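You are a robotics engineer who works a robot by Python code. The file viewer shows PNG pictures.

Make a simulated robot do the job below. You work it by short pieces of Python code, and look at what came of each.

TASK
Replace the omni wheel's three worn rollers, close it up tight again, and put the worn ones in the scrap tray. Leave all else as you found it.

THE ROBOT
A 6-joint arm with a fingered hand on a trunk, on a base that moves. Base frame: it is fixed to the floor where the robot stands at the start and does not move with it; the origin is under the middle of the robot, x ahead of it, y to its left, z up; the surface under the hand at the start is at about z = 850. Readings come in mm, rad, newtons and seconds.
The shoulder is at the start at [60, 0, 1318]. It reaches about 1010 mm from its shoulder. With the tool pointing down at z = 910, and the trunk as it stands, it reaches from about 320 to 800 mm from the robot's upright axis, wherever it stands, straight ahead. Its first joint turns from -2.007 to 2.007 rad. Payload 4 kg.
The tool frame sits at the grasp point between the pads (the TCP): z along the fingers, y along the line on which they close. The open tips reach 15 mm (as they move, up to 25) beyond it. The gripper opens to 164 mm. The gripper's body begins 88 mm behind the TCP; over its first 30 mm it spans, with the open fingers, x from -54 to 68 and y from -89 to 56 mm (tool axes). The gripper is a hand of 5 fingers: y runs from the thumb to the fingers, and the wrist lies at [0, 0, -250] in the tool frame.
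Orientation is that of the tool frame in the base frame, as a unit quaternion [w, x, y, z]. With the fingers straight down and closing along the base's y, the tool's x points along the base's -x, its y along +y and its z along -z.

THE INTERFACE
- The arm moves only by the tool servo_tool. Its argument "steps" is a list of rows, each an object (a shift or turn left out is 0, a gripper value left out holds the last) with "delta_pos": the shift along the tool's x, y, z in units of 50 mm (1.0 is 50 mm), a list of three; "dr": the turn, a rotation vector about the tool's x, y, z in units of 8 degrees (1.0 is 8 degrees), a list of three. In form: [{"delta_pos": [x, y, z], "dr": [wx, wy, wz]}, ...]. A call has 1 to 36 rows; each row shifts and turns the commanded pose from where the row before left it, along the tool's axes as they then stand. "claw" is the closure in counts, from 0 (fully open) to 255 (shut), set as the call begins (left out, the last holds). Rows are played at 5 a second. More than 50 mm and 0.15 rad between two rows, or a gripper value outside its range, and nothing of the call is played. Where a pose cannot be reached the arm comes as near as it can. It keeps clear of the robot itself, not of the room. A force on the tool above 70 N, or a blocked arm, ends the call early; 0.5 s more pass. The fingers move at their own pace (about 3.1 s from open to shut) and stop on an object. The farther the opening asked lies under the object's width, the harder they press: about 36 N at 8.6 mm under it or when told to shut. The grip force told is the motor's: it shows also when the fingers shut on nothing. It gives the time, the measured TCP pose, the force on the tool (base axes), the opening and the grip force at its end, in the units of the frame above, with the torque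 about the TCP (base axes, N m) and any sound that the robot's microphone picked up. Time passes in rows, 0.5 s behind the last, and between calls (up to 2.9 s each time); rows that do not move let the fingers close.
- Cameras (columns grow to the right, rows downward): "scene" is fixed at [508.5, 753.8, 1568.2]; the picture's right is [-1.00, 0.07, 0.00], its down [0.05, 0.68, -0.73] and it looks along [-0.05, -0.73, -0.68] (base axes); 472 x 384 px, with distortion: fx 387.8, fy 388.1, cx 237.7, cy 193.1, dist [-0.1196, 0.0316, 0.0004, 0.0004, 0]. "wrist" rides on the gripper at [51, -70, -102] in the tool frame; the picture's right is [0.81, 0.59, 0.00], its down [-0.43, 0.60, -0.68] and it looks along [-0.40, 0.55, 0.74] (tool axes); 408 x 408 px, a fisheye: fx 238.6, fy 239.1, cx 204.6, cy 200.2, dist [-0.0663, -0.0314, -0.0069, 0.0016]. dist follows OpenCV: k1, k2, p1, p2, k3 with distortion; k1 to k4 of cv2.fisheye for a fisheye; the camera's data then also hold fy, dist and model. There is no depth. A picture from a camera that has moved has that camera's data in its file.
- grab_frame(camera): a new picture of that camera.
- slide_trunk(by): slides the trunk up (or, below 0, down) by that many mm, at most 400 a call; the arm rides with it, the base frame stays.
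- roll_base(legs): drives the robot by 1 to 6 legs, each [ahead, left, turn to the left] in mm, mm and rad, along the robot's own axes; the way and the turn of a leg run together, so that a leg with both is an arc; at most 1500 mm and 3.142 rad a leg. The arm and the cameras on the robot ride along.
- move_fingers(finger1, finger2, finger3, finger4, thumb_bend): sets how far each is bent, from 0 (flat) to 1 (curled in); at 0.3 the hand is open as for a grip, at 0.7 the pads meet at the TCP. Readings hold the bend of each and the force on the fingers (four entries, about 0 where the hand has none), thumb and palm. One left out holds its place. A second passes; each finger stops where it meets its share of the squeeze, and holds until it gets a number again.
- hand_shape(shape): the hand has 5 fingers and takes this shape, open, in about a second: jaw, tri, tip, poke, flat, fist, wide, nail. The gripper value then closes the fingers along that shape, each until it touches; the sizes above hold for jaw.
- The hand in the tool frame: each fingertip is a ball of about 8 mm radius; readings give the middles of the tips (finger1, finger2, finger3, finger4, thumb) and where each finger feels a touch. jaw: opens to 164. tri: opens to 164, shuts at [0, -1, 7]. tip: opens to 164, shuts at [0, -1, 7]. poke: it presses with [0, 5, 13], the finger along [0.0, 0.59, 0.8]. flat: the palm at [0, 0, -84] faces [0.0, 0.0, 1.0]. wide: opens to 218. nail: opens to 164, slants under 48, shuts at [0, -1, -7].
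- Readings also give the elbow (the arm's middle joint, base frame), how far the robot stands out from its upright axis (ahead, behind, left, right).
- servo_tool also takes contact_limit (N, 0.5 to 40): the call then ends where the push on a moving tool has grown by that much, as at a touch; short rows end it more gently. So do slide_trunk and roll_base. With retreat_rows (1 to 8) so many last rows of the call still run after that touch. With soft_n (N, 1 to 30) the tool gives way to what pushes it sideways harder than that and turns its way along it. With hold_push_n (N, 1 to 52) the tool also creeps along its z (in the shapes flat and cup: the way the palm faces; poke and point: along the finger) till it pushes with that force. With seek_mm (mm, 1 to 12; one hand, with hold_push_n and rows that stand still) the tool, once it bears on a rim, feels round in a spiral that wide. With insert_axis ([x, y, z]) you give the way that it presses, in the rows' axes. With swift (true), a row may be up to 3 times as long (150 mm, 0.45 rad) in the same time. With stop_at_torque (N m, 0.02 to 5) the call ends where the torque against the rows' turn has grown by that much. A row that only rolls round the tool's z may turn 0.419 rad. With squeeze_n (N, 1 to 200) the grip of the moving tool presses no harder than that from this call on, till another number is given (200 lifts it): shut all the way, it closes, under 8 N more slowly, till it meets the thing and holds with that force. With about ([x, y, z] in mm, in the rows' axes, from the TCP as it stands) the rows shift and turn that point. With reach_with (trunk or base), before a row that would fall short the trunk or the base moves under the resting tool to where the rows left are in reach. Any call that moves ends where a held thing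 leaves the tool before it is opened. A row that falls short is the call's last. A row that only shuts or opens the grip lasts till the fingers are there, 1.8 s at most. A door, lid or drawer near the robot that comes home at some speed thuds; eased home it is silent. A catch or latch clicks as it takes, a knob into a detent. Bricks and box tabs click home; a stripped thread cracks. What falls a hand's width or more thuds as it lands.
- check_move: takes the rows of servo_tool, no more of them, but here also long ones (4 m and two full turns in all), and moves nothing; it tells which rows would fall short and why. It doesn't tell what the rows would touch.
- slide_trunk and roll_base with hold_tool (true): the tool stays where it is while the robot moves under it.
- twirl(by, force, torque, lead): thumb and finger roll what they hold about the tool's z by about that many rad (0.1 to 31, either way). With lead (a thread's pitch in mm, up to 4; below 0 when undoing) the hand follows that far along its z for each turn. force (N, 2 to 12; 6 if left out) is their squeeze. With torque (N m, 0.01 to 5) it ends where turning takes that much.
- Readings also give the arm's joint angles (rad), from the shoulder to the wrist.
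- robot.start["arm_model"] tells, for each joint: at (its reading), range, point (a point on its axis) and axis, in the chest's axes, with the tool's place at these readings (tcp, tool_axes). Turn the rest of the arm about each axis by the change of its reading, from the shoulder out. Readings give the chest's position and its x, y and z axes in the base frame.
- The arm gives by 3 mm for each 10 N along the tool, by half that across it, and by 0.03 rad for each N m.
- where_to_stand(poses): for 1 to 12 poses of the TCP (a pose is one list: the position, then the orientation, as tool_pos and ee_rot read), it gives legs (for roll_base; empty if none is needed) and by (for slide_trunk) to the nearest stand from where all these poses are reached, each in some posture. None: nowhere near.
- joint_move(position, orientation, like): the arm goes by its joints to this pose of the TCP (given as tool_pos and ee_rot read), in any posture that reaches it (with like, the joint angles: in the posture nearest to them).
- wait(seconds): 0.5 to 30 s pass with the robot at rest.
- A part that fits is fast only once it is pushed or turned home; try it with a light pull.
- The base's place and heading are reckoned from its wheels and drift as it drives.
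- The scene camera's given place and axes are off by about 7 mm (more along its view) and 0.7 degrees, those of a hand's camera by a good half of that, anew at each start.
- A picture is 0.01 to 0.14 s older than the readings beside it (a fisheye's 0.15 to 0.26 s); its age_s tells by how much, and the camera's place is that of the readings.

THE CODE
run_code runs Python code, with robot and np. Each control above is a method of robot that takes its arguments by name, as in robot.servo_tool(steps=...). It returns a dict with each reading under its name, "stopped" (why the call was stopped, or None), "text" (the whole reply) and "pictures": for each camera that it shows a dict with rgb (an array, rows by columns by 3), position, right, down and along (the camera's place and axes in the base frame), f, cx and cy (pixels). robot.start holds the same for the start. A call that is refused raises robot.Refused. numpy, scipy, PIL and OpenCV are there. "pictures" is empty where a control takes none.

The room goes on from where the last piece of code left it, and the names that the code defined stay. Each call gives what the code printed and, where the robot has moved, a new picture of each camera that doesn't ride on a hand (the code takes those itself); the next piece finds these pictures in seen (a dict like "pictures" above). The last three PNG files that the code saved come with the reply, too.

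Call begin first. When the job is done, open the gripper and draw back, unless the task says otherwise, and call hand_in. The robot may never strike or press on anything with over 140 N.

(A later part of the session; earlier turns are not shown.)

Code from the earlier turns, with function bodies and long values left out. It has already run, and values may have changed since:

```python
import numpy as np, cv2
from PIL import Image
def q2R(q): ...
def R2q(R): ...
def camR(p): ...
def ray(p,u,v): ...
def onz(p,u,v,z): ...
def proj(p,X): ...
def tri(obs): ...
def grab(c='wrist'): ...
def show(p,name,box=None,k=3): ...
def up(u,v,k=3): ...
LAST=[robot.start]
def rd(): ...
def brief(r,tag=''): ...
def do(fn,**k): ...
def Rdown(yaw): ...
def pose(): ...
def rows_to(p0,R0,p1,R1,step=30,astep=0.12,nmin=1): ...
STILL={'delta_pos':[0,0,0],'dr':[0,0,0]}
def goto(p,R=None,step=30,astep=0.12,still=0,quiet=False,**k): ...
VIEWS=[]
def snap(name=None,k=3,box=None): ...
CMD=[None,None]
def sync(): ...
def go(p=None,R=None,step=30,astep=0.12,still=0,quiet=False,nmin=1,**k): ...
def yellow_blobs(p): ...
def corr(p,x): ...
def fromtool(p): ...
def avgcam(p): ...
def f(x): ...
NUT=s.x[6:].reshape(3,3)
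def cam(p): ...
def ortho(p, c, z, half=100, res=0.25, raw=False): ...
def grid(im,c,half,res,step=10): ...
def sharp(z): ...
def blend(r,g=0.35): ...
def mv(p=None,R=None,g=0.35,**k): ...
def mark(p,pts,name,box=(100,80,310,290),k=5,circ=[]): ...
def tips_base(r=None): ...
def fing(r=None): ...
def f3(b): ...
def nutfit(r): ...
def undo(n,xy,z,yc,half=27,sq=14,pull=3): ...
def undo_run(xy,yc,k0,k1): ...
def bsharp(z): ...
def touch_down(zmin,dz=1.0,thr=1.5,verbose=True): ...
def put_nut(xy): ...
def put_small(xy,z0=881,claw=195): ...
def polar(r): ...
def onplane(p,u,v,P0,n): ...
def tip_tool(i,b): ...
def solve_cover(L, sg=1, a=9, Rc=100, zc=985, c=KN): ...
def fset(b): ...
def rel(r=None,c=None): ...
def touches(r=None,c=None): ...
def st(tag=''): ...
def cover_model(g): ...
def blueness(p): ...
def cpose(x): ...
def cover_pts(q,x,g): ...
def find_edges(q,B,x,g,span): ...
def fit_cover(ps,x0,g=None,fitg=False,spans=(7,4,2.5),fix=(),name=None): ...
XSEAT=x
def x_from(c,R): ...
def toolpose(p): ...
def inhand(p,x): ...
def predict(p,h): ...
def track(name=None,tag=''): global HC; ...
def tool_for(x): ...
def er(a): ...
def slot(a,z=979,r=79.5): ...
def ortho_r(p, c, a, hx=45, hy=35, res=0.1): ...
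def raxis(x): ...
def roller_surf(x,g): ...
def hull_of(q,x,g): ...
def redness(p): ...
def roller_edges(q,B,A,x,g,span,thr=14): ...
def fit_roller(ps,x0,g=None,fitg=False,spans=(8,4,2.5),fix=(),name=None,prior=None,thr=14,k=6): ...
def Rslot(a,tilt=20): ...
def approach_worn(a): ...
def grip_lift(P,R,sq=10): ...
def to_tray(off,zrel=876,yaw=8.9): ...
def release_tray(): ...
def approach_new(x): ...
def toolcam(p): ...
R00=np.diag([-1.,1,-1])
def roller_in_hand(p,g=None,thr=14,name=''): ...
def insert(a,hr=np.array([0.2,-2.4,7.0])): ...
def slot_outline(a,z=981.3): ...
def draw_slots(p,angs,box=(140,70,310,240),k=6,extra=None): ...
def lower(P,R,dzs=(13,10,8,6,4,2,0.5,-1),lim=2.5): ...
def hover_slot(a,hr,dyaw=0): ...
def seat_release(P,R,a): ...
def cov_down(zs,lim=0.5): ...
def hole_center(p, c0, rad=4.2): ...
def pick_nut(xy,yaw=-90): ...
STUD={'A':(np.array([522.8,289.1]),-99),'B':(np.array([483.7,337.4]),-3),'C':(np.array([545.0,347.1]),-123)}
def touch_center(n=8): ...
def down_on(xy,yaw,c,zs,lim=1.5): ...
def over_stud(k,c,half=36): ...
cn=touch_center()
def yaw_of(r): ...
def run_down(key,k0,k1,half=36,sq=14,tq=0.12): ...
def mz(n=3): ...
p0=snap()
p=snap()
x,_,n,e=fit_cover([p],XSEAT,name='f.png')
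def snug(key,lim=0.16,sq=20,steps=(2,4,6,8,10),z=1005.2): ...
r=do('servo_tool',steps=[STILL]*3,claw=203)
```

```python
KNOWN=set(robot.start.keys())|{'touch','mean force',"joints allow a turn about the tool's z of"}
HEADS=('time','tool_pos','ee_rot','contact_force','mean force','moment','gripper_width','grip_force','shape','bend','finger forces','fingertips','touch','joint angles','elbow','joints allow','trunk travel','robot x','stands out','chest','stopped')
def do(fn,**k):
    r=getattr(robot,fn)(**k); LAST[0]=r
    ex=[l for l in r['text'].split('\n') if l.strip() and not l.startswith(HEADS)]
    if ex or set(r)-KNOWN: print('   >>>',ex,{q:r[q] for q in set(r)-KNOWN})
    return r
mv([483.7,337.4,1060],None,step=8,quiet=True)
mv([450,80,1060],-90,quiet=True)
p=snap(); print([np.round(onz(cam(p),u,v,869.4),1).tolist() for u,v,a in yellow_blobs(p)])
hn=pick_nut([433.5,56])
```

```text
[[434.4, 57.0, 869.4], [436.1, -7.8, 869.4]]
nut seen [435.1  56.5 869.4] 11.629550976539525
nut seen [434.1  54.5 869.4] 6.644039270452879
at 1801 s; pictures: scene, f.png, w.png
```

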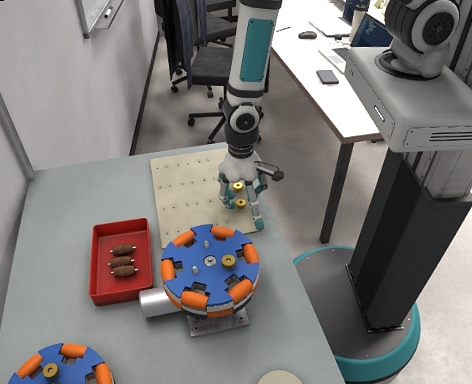

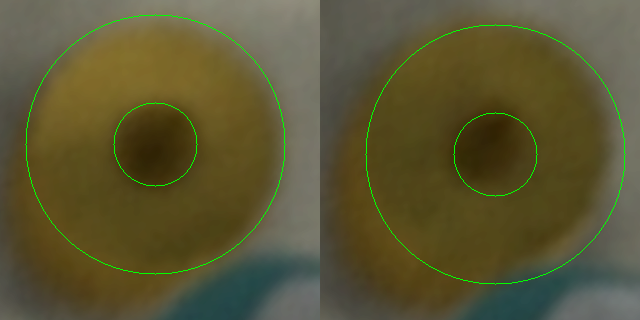

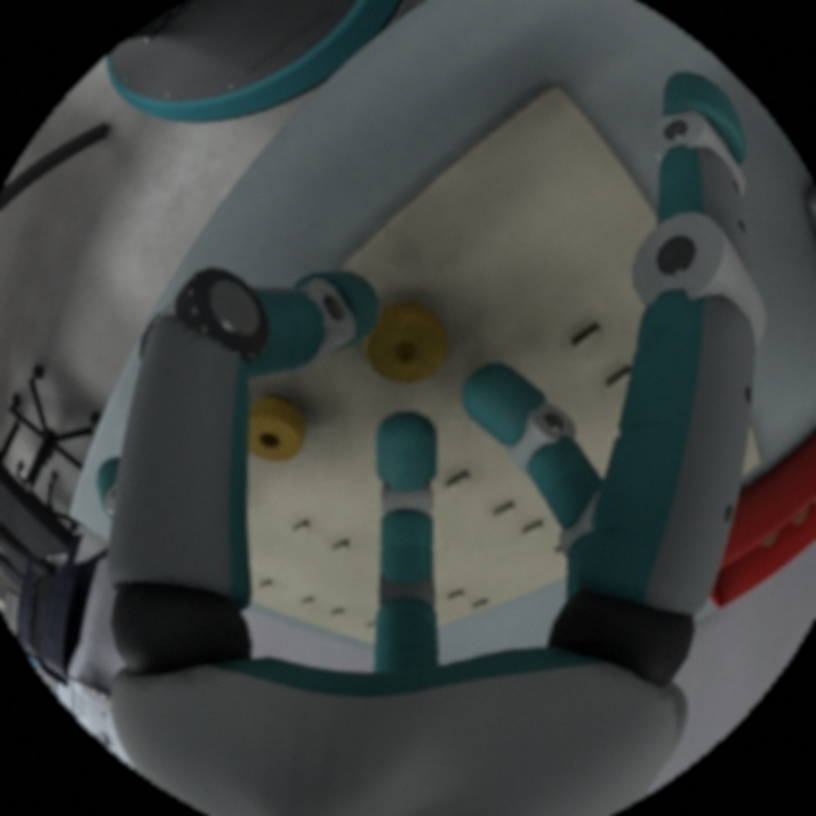

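```python
def grip_at(c,yaw,z=873.3,sq=12):
    r=mv([c[0],c[1],879],yaw,step=4,quiet=True,g=0.2)
    r=mv([c[0],c[1],z],yaw,step=3,still=2,g=0)
    r=do('servo_tool',steps=[STILL]*6,claw=238,squeeze_n=sq); brief(r); fing()
    go([c[0],c[1],900],yaw,step=6,quiet=True)
    return rd()['grip_force']>5
def start_nut(key):
    global cn
    cn=touch_center(); xy,yc=STUD[key]
    p0=over_stud(key,cn)
    z,F=down_on(xy,yc+36,cn,[1022,1020,1018.5,1017,1015.5,1014,1012.5,1011,1009.5,1008,1006.5])
    p1=snap()
    Image.fromarray(np.hstack([mark(p0,[np.r_[xy,1001.5]],None,k=4),mark(p1,[],None,k=4)])).save('m.png')
    return z
if grip_at([434.4,55.8],-90): z=start_nut('A')
```

```text
cmd [434.4  55.8 873.3] t 1802.7 pos [434.8  55.1 873.6] yaw -90.4 zax [-0.001 -0.001 -1.   ] F [ 0.3 -0.1 -0.2] M [ 0.02  0.02 -0.02] w 37.5 g 0.1 ff [0.0, 0.0, 0.0, 0.0, 0.0, 0.1] stop None 
 t 1804.9 pos [434.8  55.1 873.5] yaw -90.4 zax [-0.001 -0.001 -1.   ] F [ 0.3 -0.1  0.5] M [-0.01  0.    0.01] w 23.0 g 12.3 ff [0.1, 6.7, 5.1, 0.1, 9.6, 0.1] stop None 
   bend [0.22, 0.65, 0.66, 0.27, 0.64] tips [[94.8, -30.9, 3.6], [10.9, 15.8, 6.1], [-10.5, 13.4, 6.6], [-90.4, -29.5, 5.5], [0.0, -18.0, 6.2]] touch [None, [7.4, 10.5, 6.1], [-5.4, 11.1, 5.9], None, [1.2, -12.3, 6.4]]
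touch centre [0.8  0.02] r 12.9 z [6.  6.2 5.8]
   1022 [523.5, 288.1, 1019.9] [-0.07 -0.2  -0.72] [0.01, 0.02, 0.01] [0.0, 8.0, 5.0, 0.1, 9.7, 0.1]  
   1020 [523.7, 289.4, 1019.0] [ 0.09  0.28 -0.64] [-0.02, 0.01, -0.02] [0.0, 8.0, 4.9, 0.0, 9.8, 0.0]  
   1018.5 [523.1, 288.2, 1017.2] [ 0.07  0.04 -0.33] [0.02, -0.02, -0.01] [0.0, 8.8, 4.7, 0.0, 9.9, 0.0]  
   1017 [523.6, 288.9, 1015.9] [ 0.56 -0.25 -0.39] [0.01, -0.05, -0.01] [0.0, 8.5, 4.1, 0.0, 9.7, 0.1]  
   1015.5 [523.4, 288.9, 1014.8] [-0.25  0.02 -0.53] [0.0, 0.01, -0.03] [0.1, 7.9, 4.2, 0.0, 9.7, 0.0]  
   1014 [524.3, 288.1, 1012.8] [-0.36 -0.37 -0.49] [0.01, 0.0, 0.01] [0.0, 8.0, 4.2, 0.0, 9.7, 0.0]  
   1012.5 [523.8, 289.2, 1012.1] [ 0.08 -0.1  -0.4 ] [0.01, -0.01, -0.01] [0.0, 8.1, 4.3, 0.1, 9.6, 0.1]  
   1011 [522.6, 288.6, 1009.5] [ 0.49  0.6  -1.79] [0.04, -0.02, -0.03] [0.0, 8.4, 4.6, 0.0, 9.0, 0.0]  
   1009.5 [523.1, 289.9, 1009.9] [ 0.29 -0.35  1.56] [0.01, -0.01, 0.0] [0.0, 8.5, 5.0, 0.0, 10.3, 0.0]
at 1840 s; pictures: scene, m.png
```

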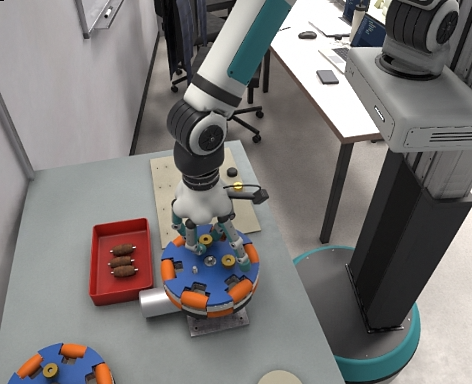

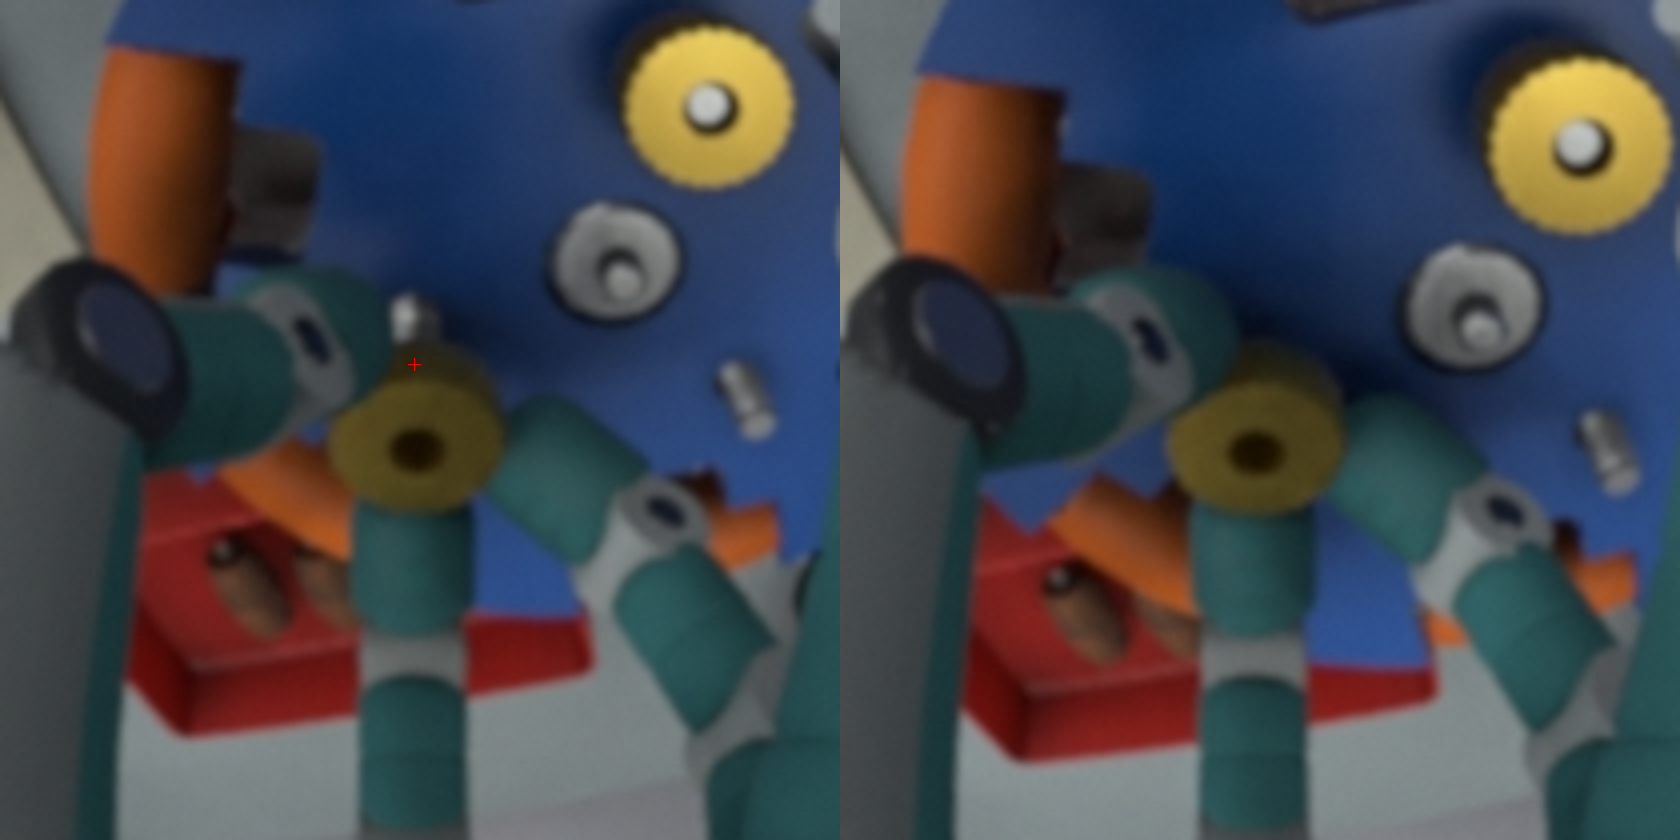

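```python
def catch(key,z0):
    xy,yc=STUD[key]
    for y in (18,0,-18,-36):
        R=Rdown(yc+y); o=R@np.r_[cn,0]
        r=go([xy[0]-o[0],xy[1]-o[1],z0-1],R,astep=0.1,quiet=True); print(y,r['tool_pos'],r['contact_force'],r['moment'],r['stopped'] or '')
    ok=False
    for z in (z0+1.5,z0+3,z0+4.5):
        r=go([CMD[0][0],CMD[0][1],z],None,still=2,quiet=True); print(z,r['tool_pos'],r['mean force'])
        if r['mean force'][2]<-3: ok=True; break
    r=go([CMD[0][0],CMD[0][1],z0+0.3],None,still=2,quiet=True)
    return ok
if catch('A',z):
    print(run_down('A',1,26)); brief(do('wait',seconds=1))
p=snap(); mark(p,list(NUT),'w.png',circ=[(n,13,[0,0,1]) for n in NUT[0:2]],k=4); brief(rd())
```

```text
18 [522.9, 289.7, 1009.5] [-0.4, 0.3, 2.6] [0.02, 0.02, 0.07] 
0 [522.6, 289.0, 1009.0] [-0.4, 1.9, 3.3] [0.02, 0.0, 0.07] 
-18 [522.4, 289.4, 1009.1] [-0.1, 1.2, 3.6] [0.01, 0.0, 0.0] 
-36 [522.3, 289.5, 1009.3] [-0.4, 2.4, 0.2] [0.03, -0.01, 0.01] 
1011.0 [522.0, 289.1, 1009.5] [0.06, 1.64, -2.85]
1012.5 [521.9, 289.0, 1010.0] [1.53, 1.77, -6.58]
1 Fb [-0.4, 0.2, -0.3] g 14.6 F [1.1, -0.5, 0.5] Mz 0.02 yaw -36.1 [522.3, 290.1, 1008.1]  
2 Fb [0.8, -0.1, 0.4] g 9.4 F [0.9, 3.0, 0.0] Mz 0.04 yaw -36.3 [523.0, 289.4, 1009.0]  
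3 Fb [0.4, -0.2, -1.1] g 12.2 F [-2.3, 1.1, 0.5] Mz 0.03 yaw -36.3 [522.7, 288.7, 1007.4]  
4 Fb [0.0, 0.6, -0.2] g 14.2 F [1.4, 2.9, -0.6] Mz 0.01 yaw -36.2 [522.4, 289.6, 1008.3]  
5 Fb [-0.3, 0.0, 0.9] g 14.2 F [-0.1, 2.9, 0.0] Mz 0.02 yaw -36.4 [523.8, 289.8, 1007.8]  
6 Fb [-0.7, 0.1, -0.6] g 14.2 F [0.3, 0.3, 0.4] Mz 0.05 yaw -36.0 [522.7, 289.3, 1007.4]  
7 Fb [-0.5, 0.7, -0.1] g 13.8 F [0.4, 0.8, -0.6] Mz 0.03 yaw -36.2 [523.1, 289.5, 1006.9]  
8 Fb [0.3, 0.2, 0.2] g 14.6 F [0.9, 1.7, -0.4] Mz 0.03 yaw -36.3 [523.6, 289.9, 1007.6]  
9 Fb [0.4, -0.5, 0.1] g 14.2 F [-1.0, 1.2, 0.1] Mz 0.02 yaw -36.2 [523.6, 289.6, 1006.1]  
10 Fb [0.4, 0.2, 1.5] g 14.5 F [0.5, -0.9, 0.6] Mz 0.04 yaw -36.3 [523.4, 289.4, 1005.5]  
11 Fb [0.7, 0.2, 0.0] g 13.8 F [0.9, 1.7, 0.5] Mz 0.03 yaw -36.3 [523.3, 288.9, 1006.4]  
12 Fb [-0.3, 0.0, -0.3] g 13.7 F [0.0, -0.5, -0.2] Mz 0.02 yaw -36.3 [523.8, 289.2, 1007.0]  
13 Fb [-0.3, -0.2, -0.7] g 14.2 F [2.5, 1.7, -0.1] Mz 0.01 yaw -36.3 [523.0, 288.7, 1006.0]  
14 Fb [0.1, 1.0, 0.1] g 10.5 F [2.4, 0.8, 0.2] Mz 0.01 yaw -36.1 [522.6, 290.2, 1006.1]  
15 Fb [0.9, -0.2, -0.5] g 11.7 F [-2.3, 0.1, -0.3] Mz 0.02 yaw -36.1 [522.9, 288.7, 1006.6]  
16 Fb [0.2, 0.4, -0.6] g 13.6 F [0.8, -1.3, -2.5] Mz 0.0 yaw -35.8 [522.2, 289.2, 1006.6]  
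17 Fb [0.9, -1.0, -0.2] g 13.8 F [2.3, 0.9, -0.1] Mz 0.04 yaw -36.2 [522.4, 289.7, 1006.2]  
18 Fb [0.4, 0.1, 0.9] g 9.7 F [0.7, 2.9, -0.5] Mz 0.05 yaw -36.1 [523.4, 289.5, 1005.8]  
19 Fb [-0.1, -1.1, 0.0] g 12.7 F [2.3, -0.9, -0.1] Mz 0.02 yaw -36.3 [523.6, 290.0, 1005.9]  
20 Fb [-0.1, 0.0, -0.3] g 12.4 F [-0.4, 0.3, -0.1] Mz 0.02 yaw -35.8 [522.8, 290.2, 1006.5]  
   >>> [] {'stopped in row 14': 'the torque grew by the amount asked; the commanded pose is now the measured one'}
21 Fb [-0.5, 0.2, 0.0] g 9.1 F [0.2, 0.7, -0.3] Mz 0.12 yaw -14.0 [523.3, 289.9, 1006.1] stopped in row 14: the torque grew by the amount asked; the commanded pose is now the measured one 
('torque', 21)
 t 2031.5 pos [ 523.3  290.  1006.1] yaw -113.0 zax [ 0.001  0.003 -1.   ] F [1.3 1.3 0.5] M [0.02 0.   0.11] w 23.7 g 14.4 ff [0.0, 7.4, 7.6, 0.0, 11.3, 0.1] stop None 
 t 2032.0 pos [ 523.3  290.  1006.1] yaw -113.0 zax [ 0.001  0.003 -1.   ] F [ 1.5  1.  -0.2] M [-0.04 -0.03  0.1 ] w 23.7 g 14.5 ff [0.0, 7.4, 7.5, 0.1, 11.2, 0.0] stop None
at 2032 s; pictures: scene, w.png
```

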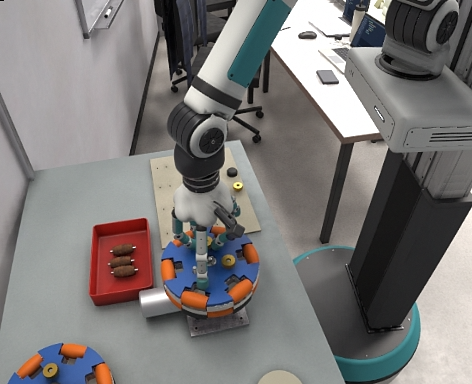

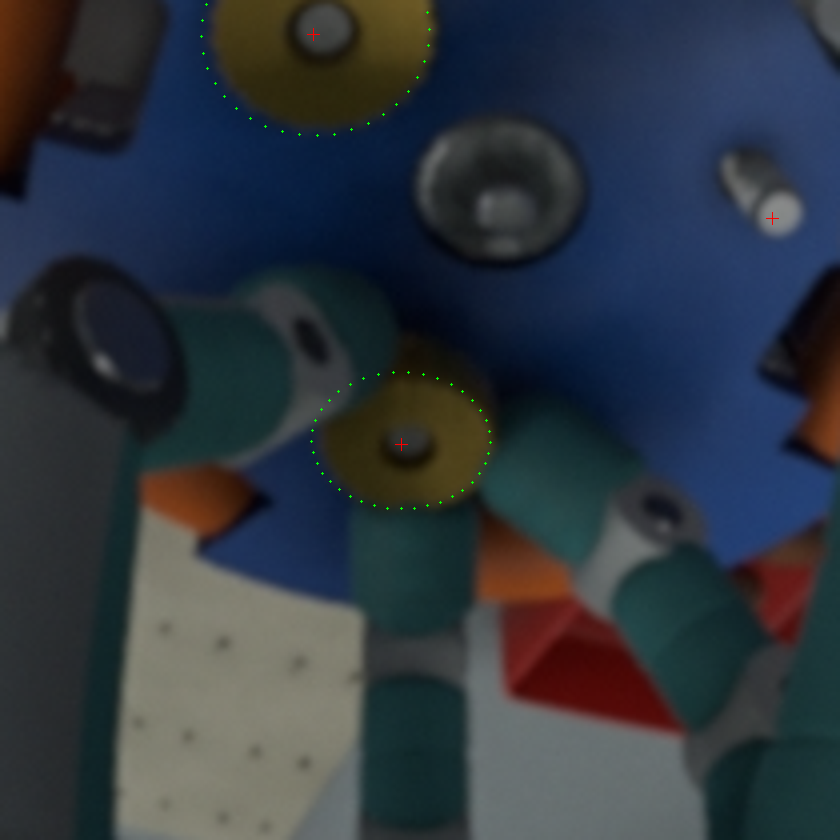

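```python
r=do('servo_tool',steps=[STILL]*3,claw=203); brief(r)
m=snug('A',lim=0.15)
print(m)
```

```text
t 2033.9 pos [ 522.9  289.8 1006.3] yaw -113.2 zax [ 0.  0. -1.] F [-0.6  0.1  0.3] M [-0.01  0.02  0.03] w 33.3 g 0.1 ff [0.0, 0.0, 0.0, 0.0, 0.0, 0.1] stop None 
grip 14.0 [523.4, 288.2, 1006.3] Mz 0.020 [0.1, 8.0, 8.1, 0.1, 12.1, 0.1]
   2 2.0 Mz 0.060 F [1.45, -0.49, 0.07] [0.1, 11.8, 11.1, 0.0, 17.9, 0.1] ang [ 53. 124. -91.] [] 
   4 3.8 Mz 0.103 F [3.4, -1.83, -0.21] [0.1, 12.4, 12.5, 0.0, 17.3, 0.1] ang [ 53. 130. -91.] [] 
   6 5.8 Mz 0.123 F [1.63, -3.02, 0.22] [0.0, 11.6, 12.7, 0.1, 18.3, 0.0] ang [ 55. 130. -91.] [] 
   8 7.6 Mz 0.137 F [0.3, -1.28, -0.12] [0.0, 11.9, 11.7, 0.0, 18.5, 0.0] ang [ 55. 130. -91.] [] 
   10 10.1 Mz 0.130 F [2.62, -1.53, -0.33] [0.1, 12.6, 12.2, 0.0, 16.9, 0.1] ang [ 55. 124. -91.] [] 
0.13
at 2048 s; pictures: scene
```

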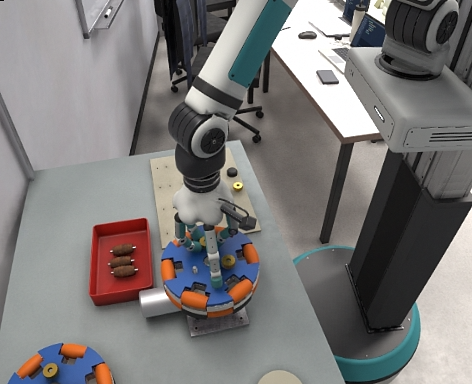

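```python
r=do('servo_tool',steps=[STILL]*3,claw=203); brief(r)
m=snug('A',lim=0.15,steps=(2,4,6,8))
print(m)
```

```text
t 2049.7 pos [ 522.5  288.9 1005.2] yaw -99.2 zax [ 0.006 -0.    -1.   ] F [-0.2  0.3  1.1] M [ 0.   -0.02  0.  ] w 34.6 g 0.0 ff [0.0, 0.0, 0.1, 0.1, 0.0, 0.1] stop None 
grip 19.8 [522.8, 289.6, 1003.5] Mz -0.015 [0.1, 9.8, 10.1, 0.0, 15.3, 0.1]
   2 2.1 Mz 0.030 F [1.88, 1.85, 0.16] [0.0, 10.2, 10.0, 0.1, 15.1, 0.1] ang [ 54. 123. -90.] [] 
   4 4.1 Mz 0.067 F [1.34, -1.07, 0.04] [0.0, 9.5, 11.3, 0.1, 16.4, 0.1] ang [ 51. 123. -90.] [] 
   6 5.9 Mz 0.110 F [1.95, 1.43, 0.06] [0.0, 10.0, 11.4, 0.1, 15.7, 0.1] ang [ 53. 123. -89.] [] 
   8 8.0 Mz 0.133 F [3.46, -0.04, -0.26] [0.1, 10.2, 12.2, 0.0, 15.5, 0.0] ang [ 53. 123. -89.] [] 
0.13333333333333333
at 2062 s; pictures: scene
```

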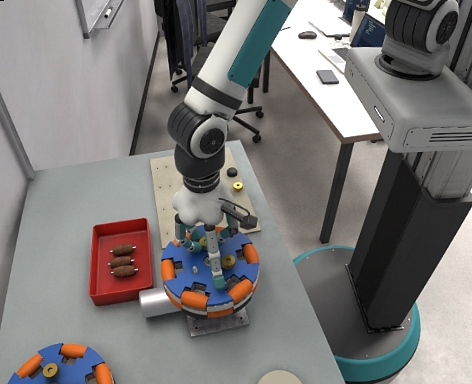

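```python
xy,yc=STUD['A']
r=go([xy[0],xy[1],1005.2],yc+10-10,quiet=True); print('Mz',mz(3), rd()['finger forces'])
r=do('servo_tool',steps=[STILL]*3,claw=203); brief(r)
mv([xy[0],xy[1],1020],None,step=5,quiet=True)
mv([xy[0],xy[1],1060],None,step=12,quiet=True)
p=snap('w.png',k=2)
mv([450,40,1060],-90,step=25)
p=snap('w2.png',k=2)
for u,v,a in yellow_blobs(p): print(u,v,a,onz(cam(p),u,v,869.4))
```

```text
Mz 0.17666666666666667 [0.1, 10.2, 11.6, 0.1, 15.2, 0.0]
 t 2066.9 pos [ 521.9  288.9 1006.2] yaw -99.2 zax [ 0.  0. -1.] F [0.2 0.6 0.7] M [-0.01 -0.02 -0.01] w 33.3 g 0.0 ff [0.0, 0.1, 0.0, 0.0, 0.0, 0.0] stop None 
cmd [ 450.   40. 1060.] t 2072.3 pos [ 448.5   40.3 1060.2] yaw -90.1 zax [-0.004 -0.001 -1.   ] F [-0.1  0.7  0.1] M [-0.03 -0.02 -0.01] w 33.3 g 0.0 ff [0.1, 0.0, 0.0, 0.0, 0.0, 0.1] stop None 
167.92222222222222 108.13333333333334 270 [435.66992241  -7.24307441 869.4       ]
at 2073 s; pictures: scene, w.png, w2.png
```

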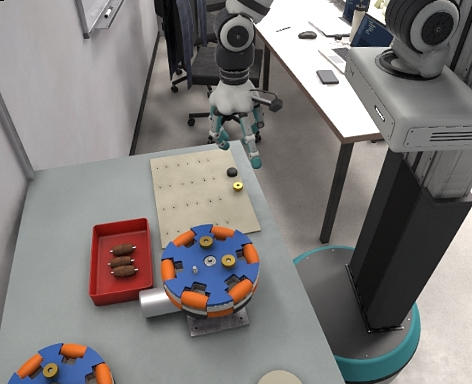

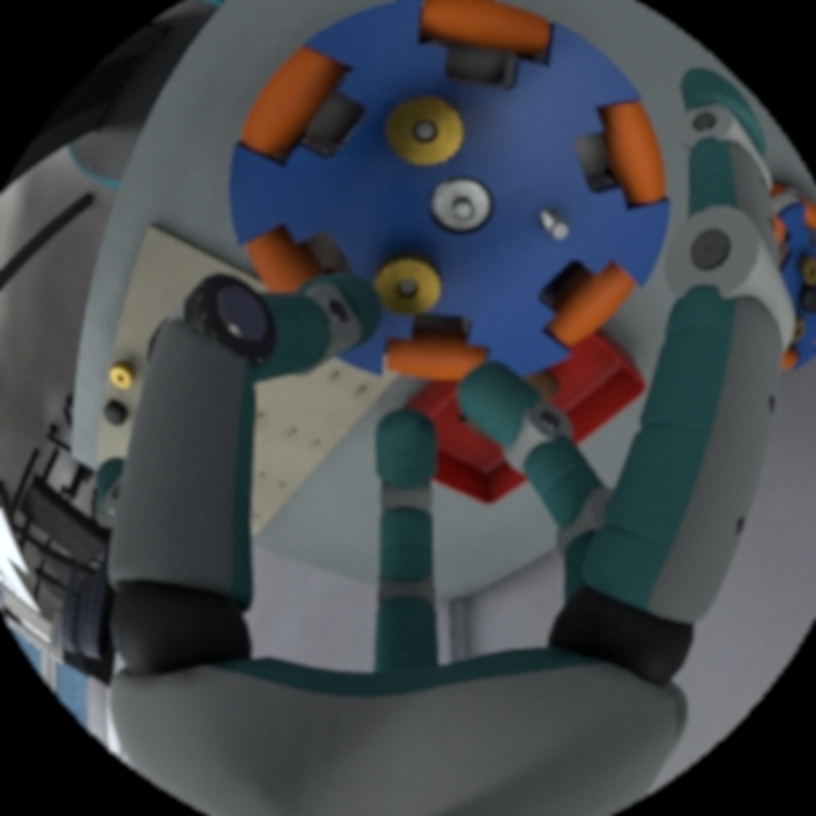

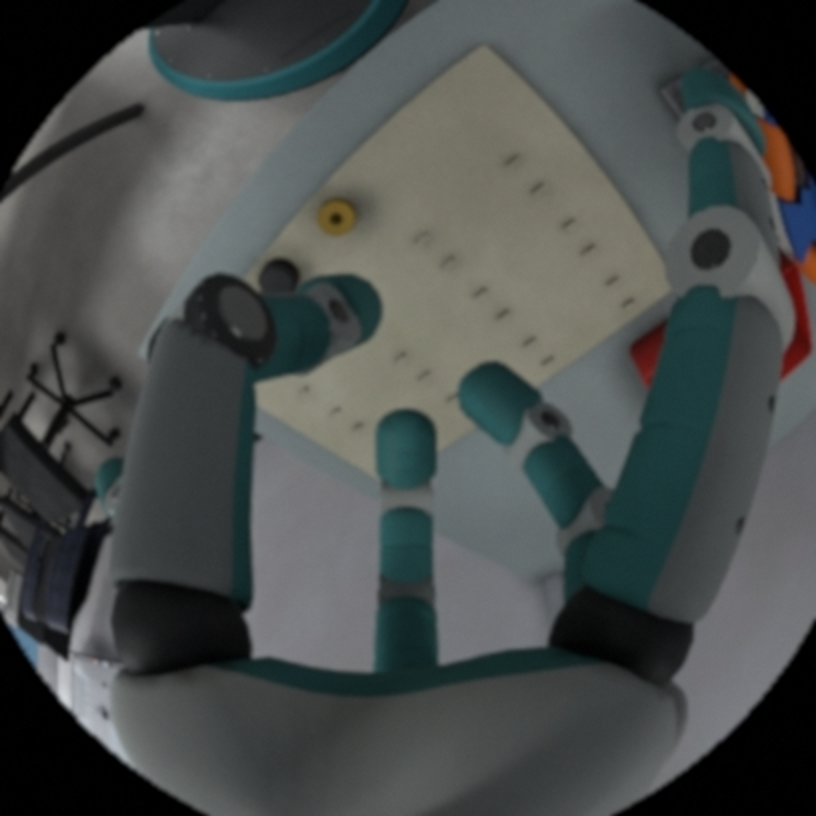

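```python
h=pick_nut([436,-8.5]); print(h, CMD[0])
```

```text
nut seen [437.2  -9.5 869.4] 11.424791012497908
nut seen [436.5  -8.3 869.4] 8.838551066814597
None [436.395  -9.535 886.685]
at 2079 s; pictures: scene, f.png, w.png
```

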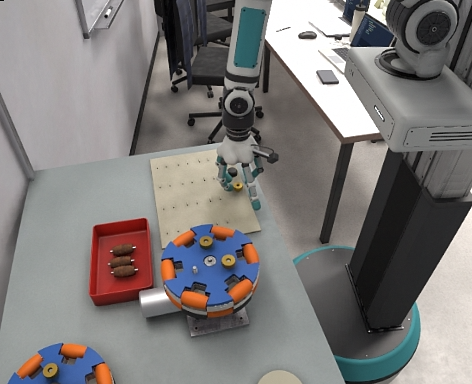

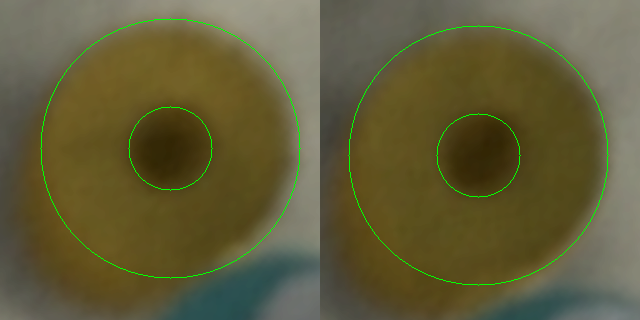

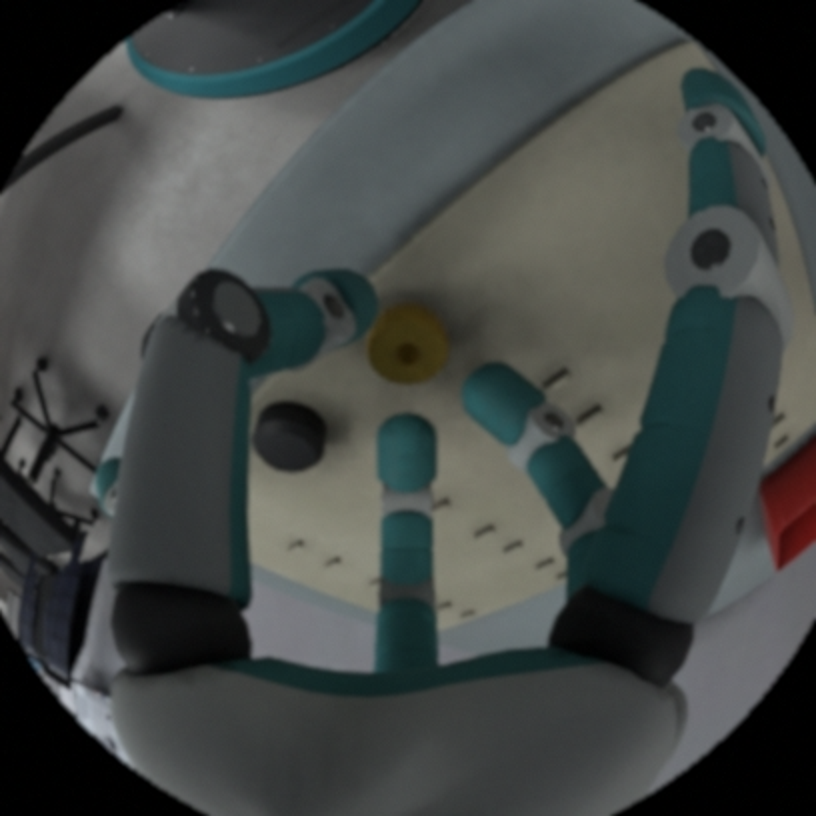

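```python
pcap0=VIEWS[-1]
ok=grip_at([436.8,-8.9],-90); print(ok)
p=snap(); h,s3,v3=hole_center(toolcam(p),[0,0,-3.9]); h=R00@h; print('bore in hand',np.round(h,2),s3)
Image.fromarray(v3).save('f.png'); mark(p,[],'w.png',k=4)
```

```text
cmd [436.8  -8.9 873.3] t 2081.0 pos [437.9  -9.1 873.4] yaw -90.0 zax [ 0.001  0.004 -1.   ] F [ 0.3 -0.7  1. ] M [ 0.02  0.03 -0.02] w 36.6 g 0.0 ff [0.0, 0.1, 0.0, 0.0, 0.0, 0.0] stop None 
 t 2083.3 pos [438.   -9.  873.3] yaw -90.0 zax [ 0.001  0.004 -1.   ] F [-0.9 -0.3 -0.1] M [0.   0.02 0.02] w 19.9 g 11.9 ff [0.0, 7.9, 5.9, 0.1, 10.5, 0.0] stop None 
   bend [0.23, 0.64, 0.65, 0.27, 0.66] tips [[93.9, -30.1, 2.9], [11.3, 16.0, 7.1], [-10.8, 14.3, 5.6], [-90.5, -28.6, 5.0], [0.6, -17.4, 7.1]] touch [None, [7.6, 11.0, 7.2], [-7.5, 11.0, 6.4], None, [1.7, -12.4, 8.1]]
True
bore in hand [0.8 2.1 3.9] 9.929215037385612
at 2085 s; pictures: scene, f.png, w.png
```

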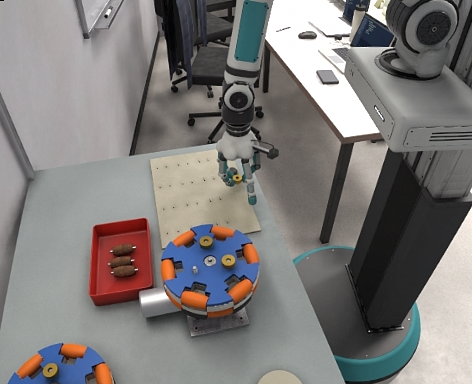

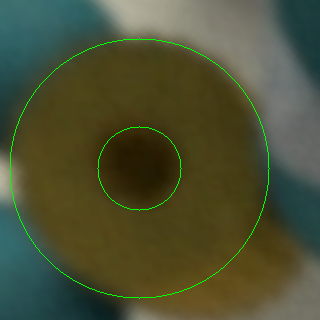

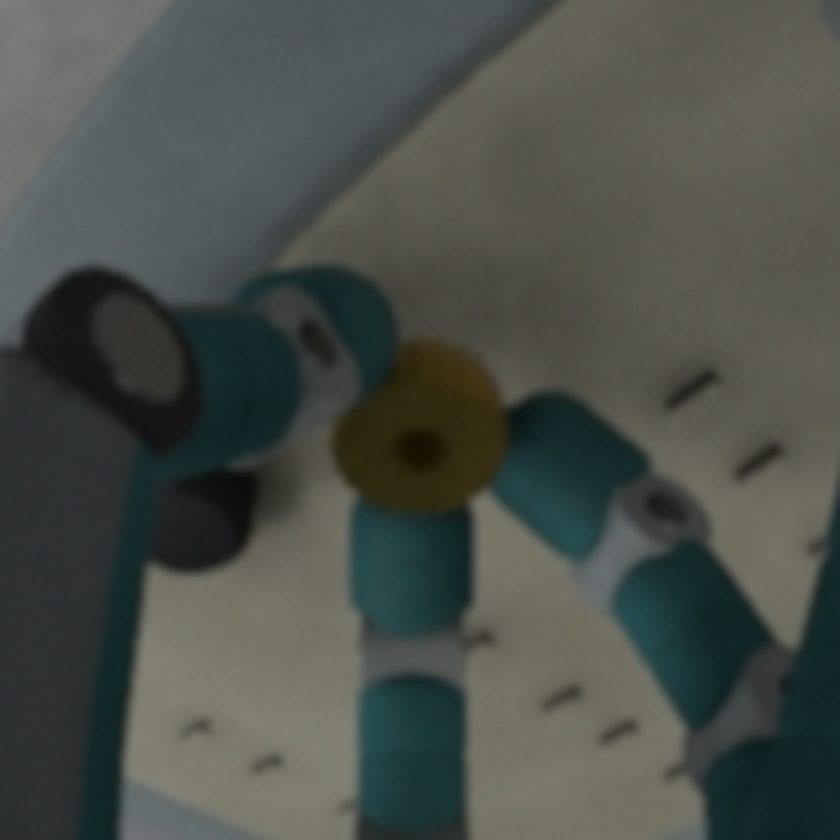

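```python
z=start_nut('C'); print(z)
```

```text
touch centre [0.41 0.79] r 12.7 z [7.1 5.9 7.3]
   1022 [544.9, 345.8, 1022.0] [ 0.05  0.03 -0.55] [0.04, 0.03, 0.05] [0.0, 9.5, 5.4, 0.1, 11.4, 0.0]  
   1020 [545.1, 347.5, 1018.9] [-0.12 -0.04 -0.64] [0.04, -0.01, 0.02] [0.0, 9.6, 5.5, 0.0, 11.7, 0.1]  
   1018.5 [543.9, 346.5, 1017.6] [ 0.13 -0.14 -0.47] [-0.01, 0.03, -0.02] [0.1, 9.9, 5.4, 0.0, 11.8, 0.0]  
   1017 [543.7, 346.7, 1015.1] [-0.1   0.03 -0.87] [0.0, 0.02, -0.03] [0.1, 9.9, 5.7, 0.1, 11.7, 0.0]  
   1015.5 [544.2, 346.2, 1015.1] [ 0.13  1.33 -0.38] [0.02, 0.03, -0.02] [0.1, 10.4, 5.3, 0.1, 11.8, 0.0]  
   1014 [544.1, 344.7, 1014.0] [ 0.4   1.13 -0.27] [0.01, -0.02, 0.01] [0.1, 10.4, 5.0, 0.0, 11.9, 0.0]  
   1012.5 [544.6, 347.3, 1012.3] [-0.08  0.1  -0.11] [0.04, -0.02, 0.03] [0.0, 10.5, 5.5, 0.0, 12.0, 0.1]  
   1011 [545.3, 346.3, 1010.4] [ 0.22  1.34 -0.56] [0.01, 0.0, 0.02] [0.0, 9.5, 5.0, 0.0, 10.4, 0.0]  
   1009.5 [545.7, 346.5, 1008.9] [0.44 2.54 1.01] [0.03, -0.02, -0.03] [0.0, 10.8, 5.1, 0.1, 11.3, 0.1]  
   1008 [545.7, 346.5, 1008.8] [-0.23  3.03  2.17] [0.04, 0.04, -0.01] [0.0, 10.7, 5.2, 0.0, 11.8, 0.0]  
1008
at 2122 s; pictures: scene, m.png
```

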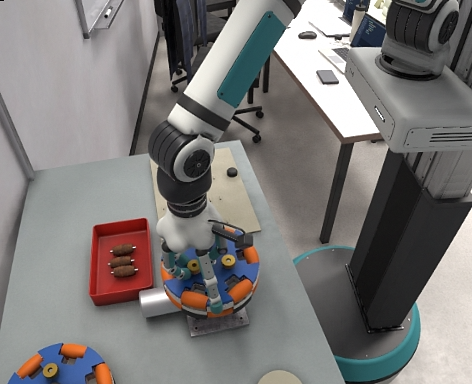

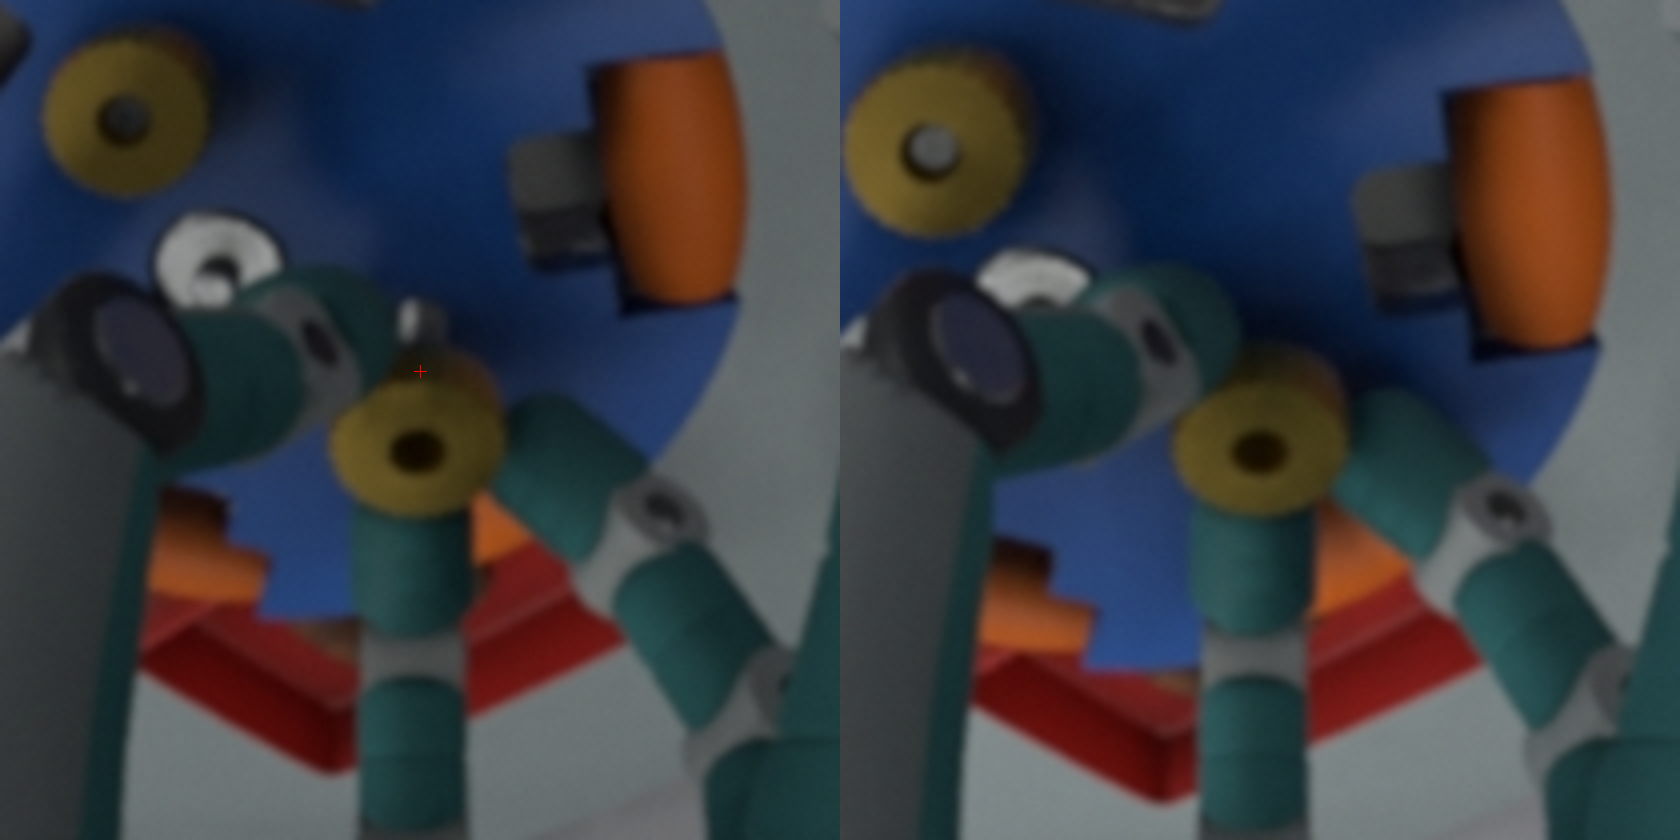

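```python
ok=catch('C',z+0.7); print(ok)
if ok: print(run_down('C',1,12))
```

```text
18 [544.7, 346.7, 1009.0] [1.3, 1.0, 3.7] [-0.01, 0.0, 0.01] 
0 [544.8, 347.0, 1008.8] [-1.3, 0.2, 3.6] [-0.01, -0.01, 0.03] 
-18 [543.8, 348.0, 1009.0] [-1.5, 1.3, 4.4] [-0.03, -0.03, 0.02] 
-36 [544.0, 348.3, 1008.9] [-0.3, 0.3, 2.4] [-0.02, 0.01, 0.01] 
1010.2 [544.0, 348.4, 1009.4] [-0.1, 0.3, -0.68]
1011.7 [544.9, 348.4, 1010.4] [-1.68, -0.32, -4.26]
True
1 Fb [-0.1, 0.1, 0.9] g 13.8 F [-3.5, 0.3, -0.3] Mz 0.01 yaw -36.3 [545.5, 347.3, 1007.4]  
2 Fb [-0.6, 0.3, 0.2] g 9.9 F [-0.1, 1.9, 0.6] Mz -0.02 yaw -36.0 [545.5, 347.9, 1007.8]  
3 Fb [0.2, 0.5, -0.3] g 14.1 F [-3.1, -0.2, 0.4] Mz 0.04 yaw -36.3 [545.3, 347.4, 1007.1]  
4 Fb [0.6, 0.7, 0.0] g 10.2 F [-1.7, -0.5, 0.1] Mz 0.01 yaw -36.0 [545.0, 346.7, 1009.1]  
5 Fb [0.0, 0.1, 0.2] g 13.5 F [-2.9, 2.0, -0.4] Mz 0.0 yaw -36.3 [544.5, 348.1, 1007.7]  
6 Fb [0.2, 0.3, 0.2] g 14.6 F [-2.4, -1.3, -1.8] Mz 0.04 yaw -36.1 [545.1, 346.9, 1007.8]  
7 Fb [-0.9, 0.0, 0.6] g 9.7 F [-0.5, 0.4, -0.2] Mz 0.01 yaw -36.2 [544.9, 347.7, 1008.8]  
8 Fb [-0.5, -0.4, 0.2] g 14.1 F [-3.9, -0.6, 0.7] Mz 0.01 yaw -36.6 [544.8, 347.8, 1008.4]  
9 Fb [-0.9, 0.2, -0.2] g 13.9 F [-0.4, 2.7, -0.2] Mz 0.05 yaw -36.4 [545.3, 348.2, 1007.7]  
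10 Fb [0.0, -0.5, 0.5] g 14.2 F [0.9, 1.9, 0.5] Mz 0.01 yaw -36.3 [544.8, 346.4, 1006.8]  
11 Fb [-0.6, -0.3, 0.5] g 14.3 F [-0.5, 0.1, 0.4] Mz 0.02 yaw -35.9 [545.0, 347.0, 1006.1]  
('on', 11)
at 2218 s; pictures: scene
```

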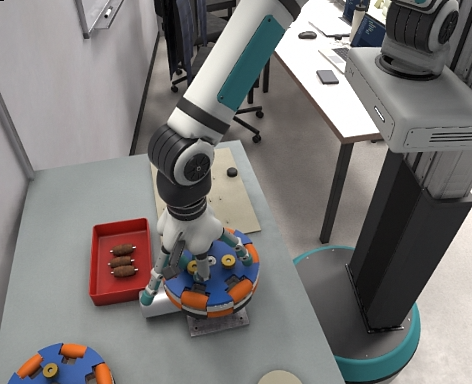

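```python
print(run_down('C',12,27))
```

```text
12 Fb [-0.2, 0.1, -0.9] g 11.6 F [-0.7, 1.7, -0.2] Mz 0.02 yaw -36.2 [545.4, 347.6, 1005.8]  
13 Fb [0.3, -0.2, 0.3] g 13.6 F [-0.7, -0.2, -0.9] Mz 0.02 yaw -36.0 [545.8, 347.7, 1005.7]  
14 Fb [0.0, 1.2, 0.3] g 14.4 F [-3.8, 1.5, 1.4] Mz 0.01 yaw -36.3 [544.0, 347.3, 1007.2]  
15 Fb [0.3, -0.4, 0.3] g 13.9 F [0.1, 1.7, -0.9] Mz -0.01 yaw -35.9 [544.6, 347.8, 1005.8]  
16 Fb [0.6, -0.2, -0.3] g 13.8 F [0.3, 2.7, 0.1] Mz 0.06 yaw -36.4 [544.1, 347.1, 1007.3]  
17 Fb [-0.2, -0.3, -0.2] g 13.6 F [-2.3, 2.5, 0.1] Mz 0.07 yaw -36.0 [544.6, 347.2, 1006.1]  
18 Fb [-0.7, -0.1, -0.2] g 13.9 F [-0.2, 3.0, 0.2] Mz 0.02 yaw -35.9 [544.9, 347.3, 1005.6]  
19 Fb [0.3, -0.9, -0.4] g 13.9 F [-2.2, -1.1, 0.0] Mz 0.0 yaw -36.0 [544.6, 347.2, 1005.7]  
20 Fb [0.6, -0.2, -0.3] g 13.9 F [-2.6, -0.2, 0.8] Mz 0.05 yaw -36.1 [544.7, 348.1, 1005.3]  
   >>> [] {'stopped in row 10': 'the torque grew by the amount asked; the commanded pose is now the measured one'}
21 Fb [0.2, 0.5, 0.0] g 14.0 F [-0.2, -0.8, 0.4] Mz 0.12 yaw 2.2 [544.7, 347.1, 1005.5] stopped in row 10: the torque grew by the amount asked; the commanded pose is now the measured one 
('torque', 21)
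at 2309 s; pictures: scene
```

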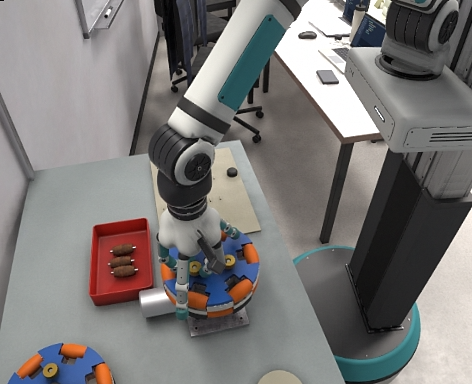

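```python
r=do('servo_tool',steps=[STILL]*3,claw=203); brief(r)
m=snug('C',lim=0.15)
print(m)
```

```text
t 2310.5 pos [ 544.6  347.3 1005.4] yaw -120.9 zax [ 0.001 -0.002 -1.   ] F [ 0.5  0.4 -0.7] M [ 0.01 -0.03  0.  ] w 34.1 g 0.0 ff [0.0, 0.0, 0.0, 0.0, 0.1, 0.1] stop None 
grip 20.2 [545.6, 347.6, 1005.8] Mz -0.020 [0.0, 11.5, 10.2, 0.1, 16.3, 0.0]
   2 1.9 Mz 0.043 F [0.1, -1.19, -0.3] [0.0, 11.3, 10.1, 0.1, 17.2, 0.0] ang [ 50. 126. -90.] [] 
   4 3.9 Mz 0.057 F [-0.8, -0.98, 0.0] [0.0, 11.0, 10.2, 0.0, 17.7, 0.0] ang [ 51. 126. -90.] [] 
   6 5.8 Mz 0.107 F [-0.41, -1.48, -0.33] [0.1, 11.1, 10.6, 0.1, 18.0, 0.0] ang [ 51. 123. -90.] [] 
   8 7.9 Mz 0.160 F [-0.02, -0.89, -0.03] [0.0, 11.5, 11.0, 0.1, 18.8, 0.0] ang [ 51. 123. -90.] [] 
0.16
at 2322 s; pictures: scene
```

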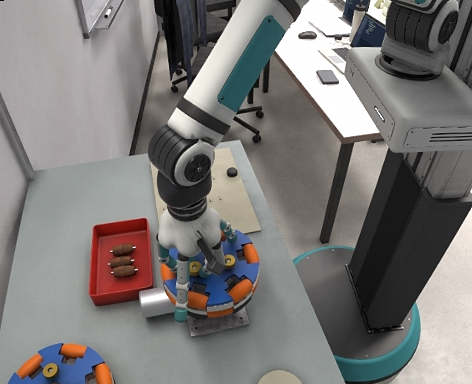

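```python
xy,yc=STUD['C']
r=do('servo_tool',steps=[STILL]*3,claw=203); brief(r)
mv([xy[0],xy[1],1020],None,step=5,quiet=True)
mv([xy[0],xy[1],1060],None,step=12,quiet=True)
xy,yc=STUD['B']
mv([xy[0],xy[1],1060],yc+10,step=15,quiet=True)
for z in (1044,1032,1024): mv([xy[0],xy[1],z],yc+10,step=5,quiet=True,g=0.25)
p=snap(); mark(p,[np.r_[xy,1001.5]],'m.png',k=4,circ=[(np.r_[xy,1001.5],12.5,[0,0,1])])
brief(rd())
```

```text
t 2324.0 pos [ 545.8  347.6 1005.7] yaw -121.3 zax [ 0.003 -0.005 -1.   ] F [-0.6  0.  -0.2] M [ 0.02  0.02 -0.01] w 34.0 g 0.1 ff [0.1, 0.0, 0.0, 0.0, 0.1, 0.0] stop None 
 t 2334.2 pos [ 482.6  337.1 1023.8] yaw 7.1 zax [ 0.002 -0.002 -1.   ] F [0.1 0.6 1.1] M [0.02 0.02 0.02] w 34.0 g 0.1 ff [0.1, 0.0, 0.1, 0.1, 0.1, 0.0] stop None
at 2334 s; pictures: scene, m.png
```

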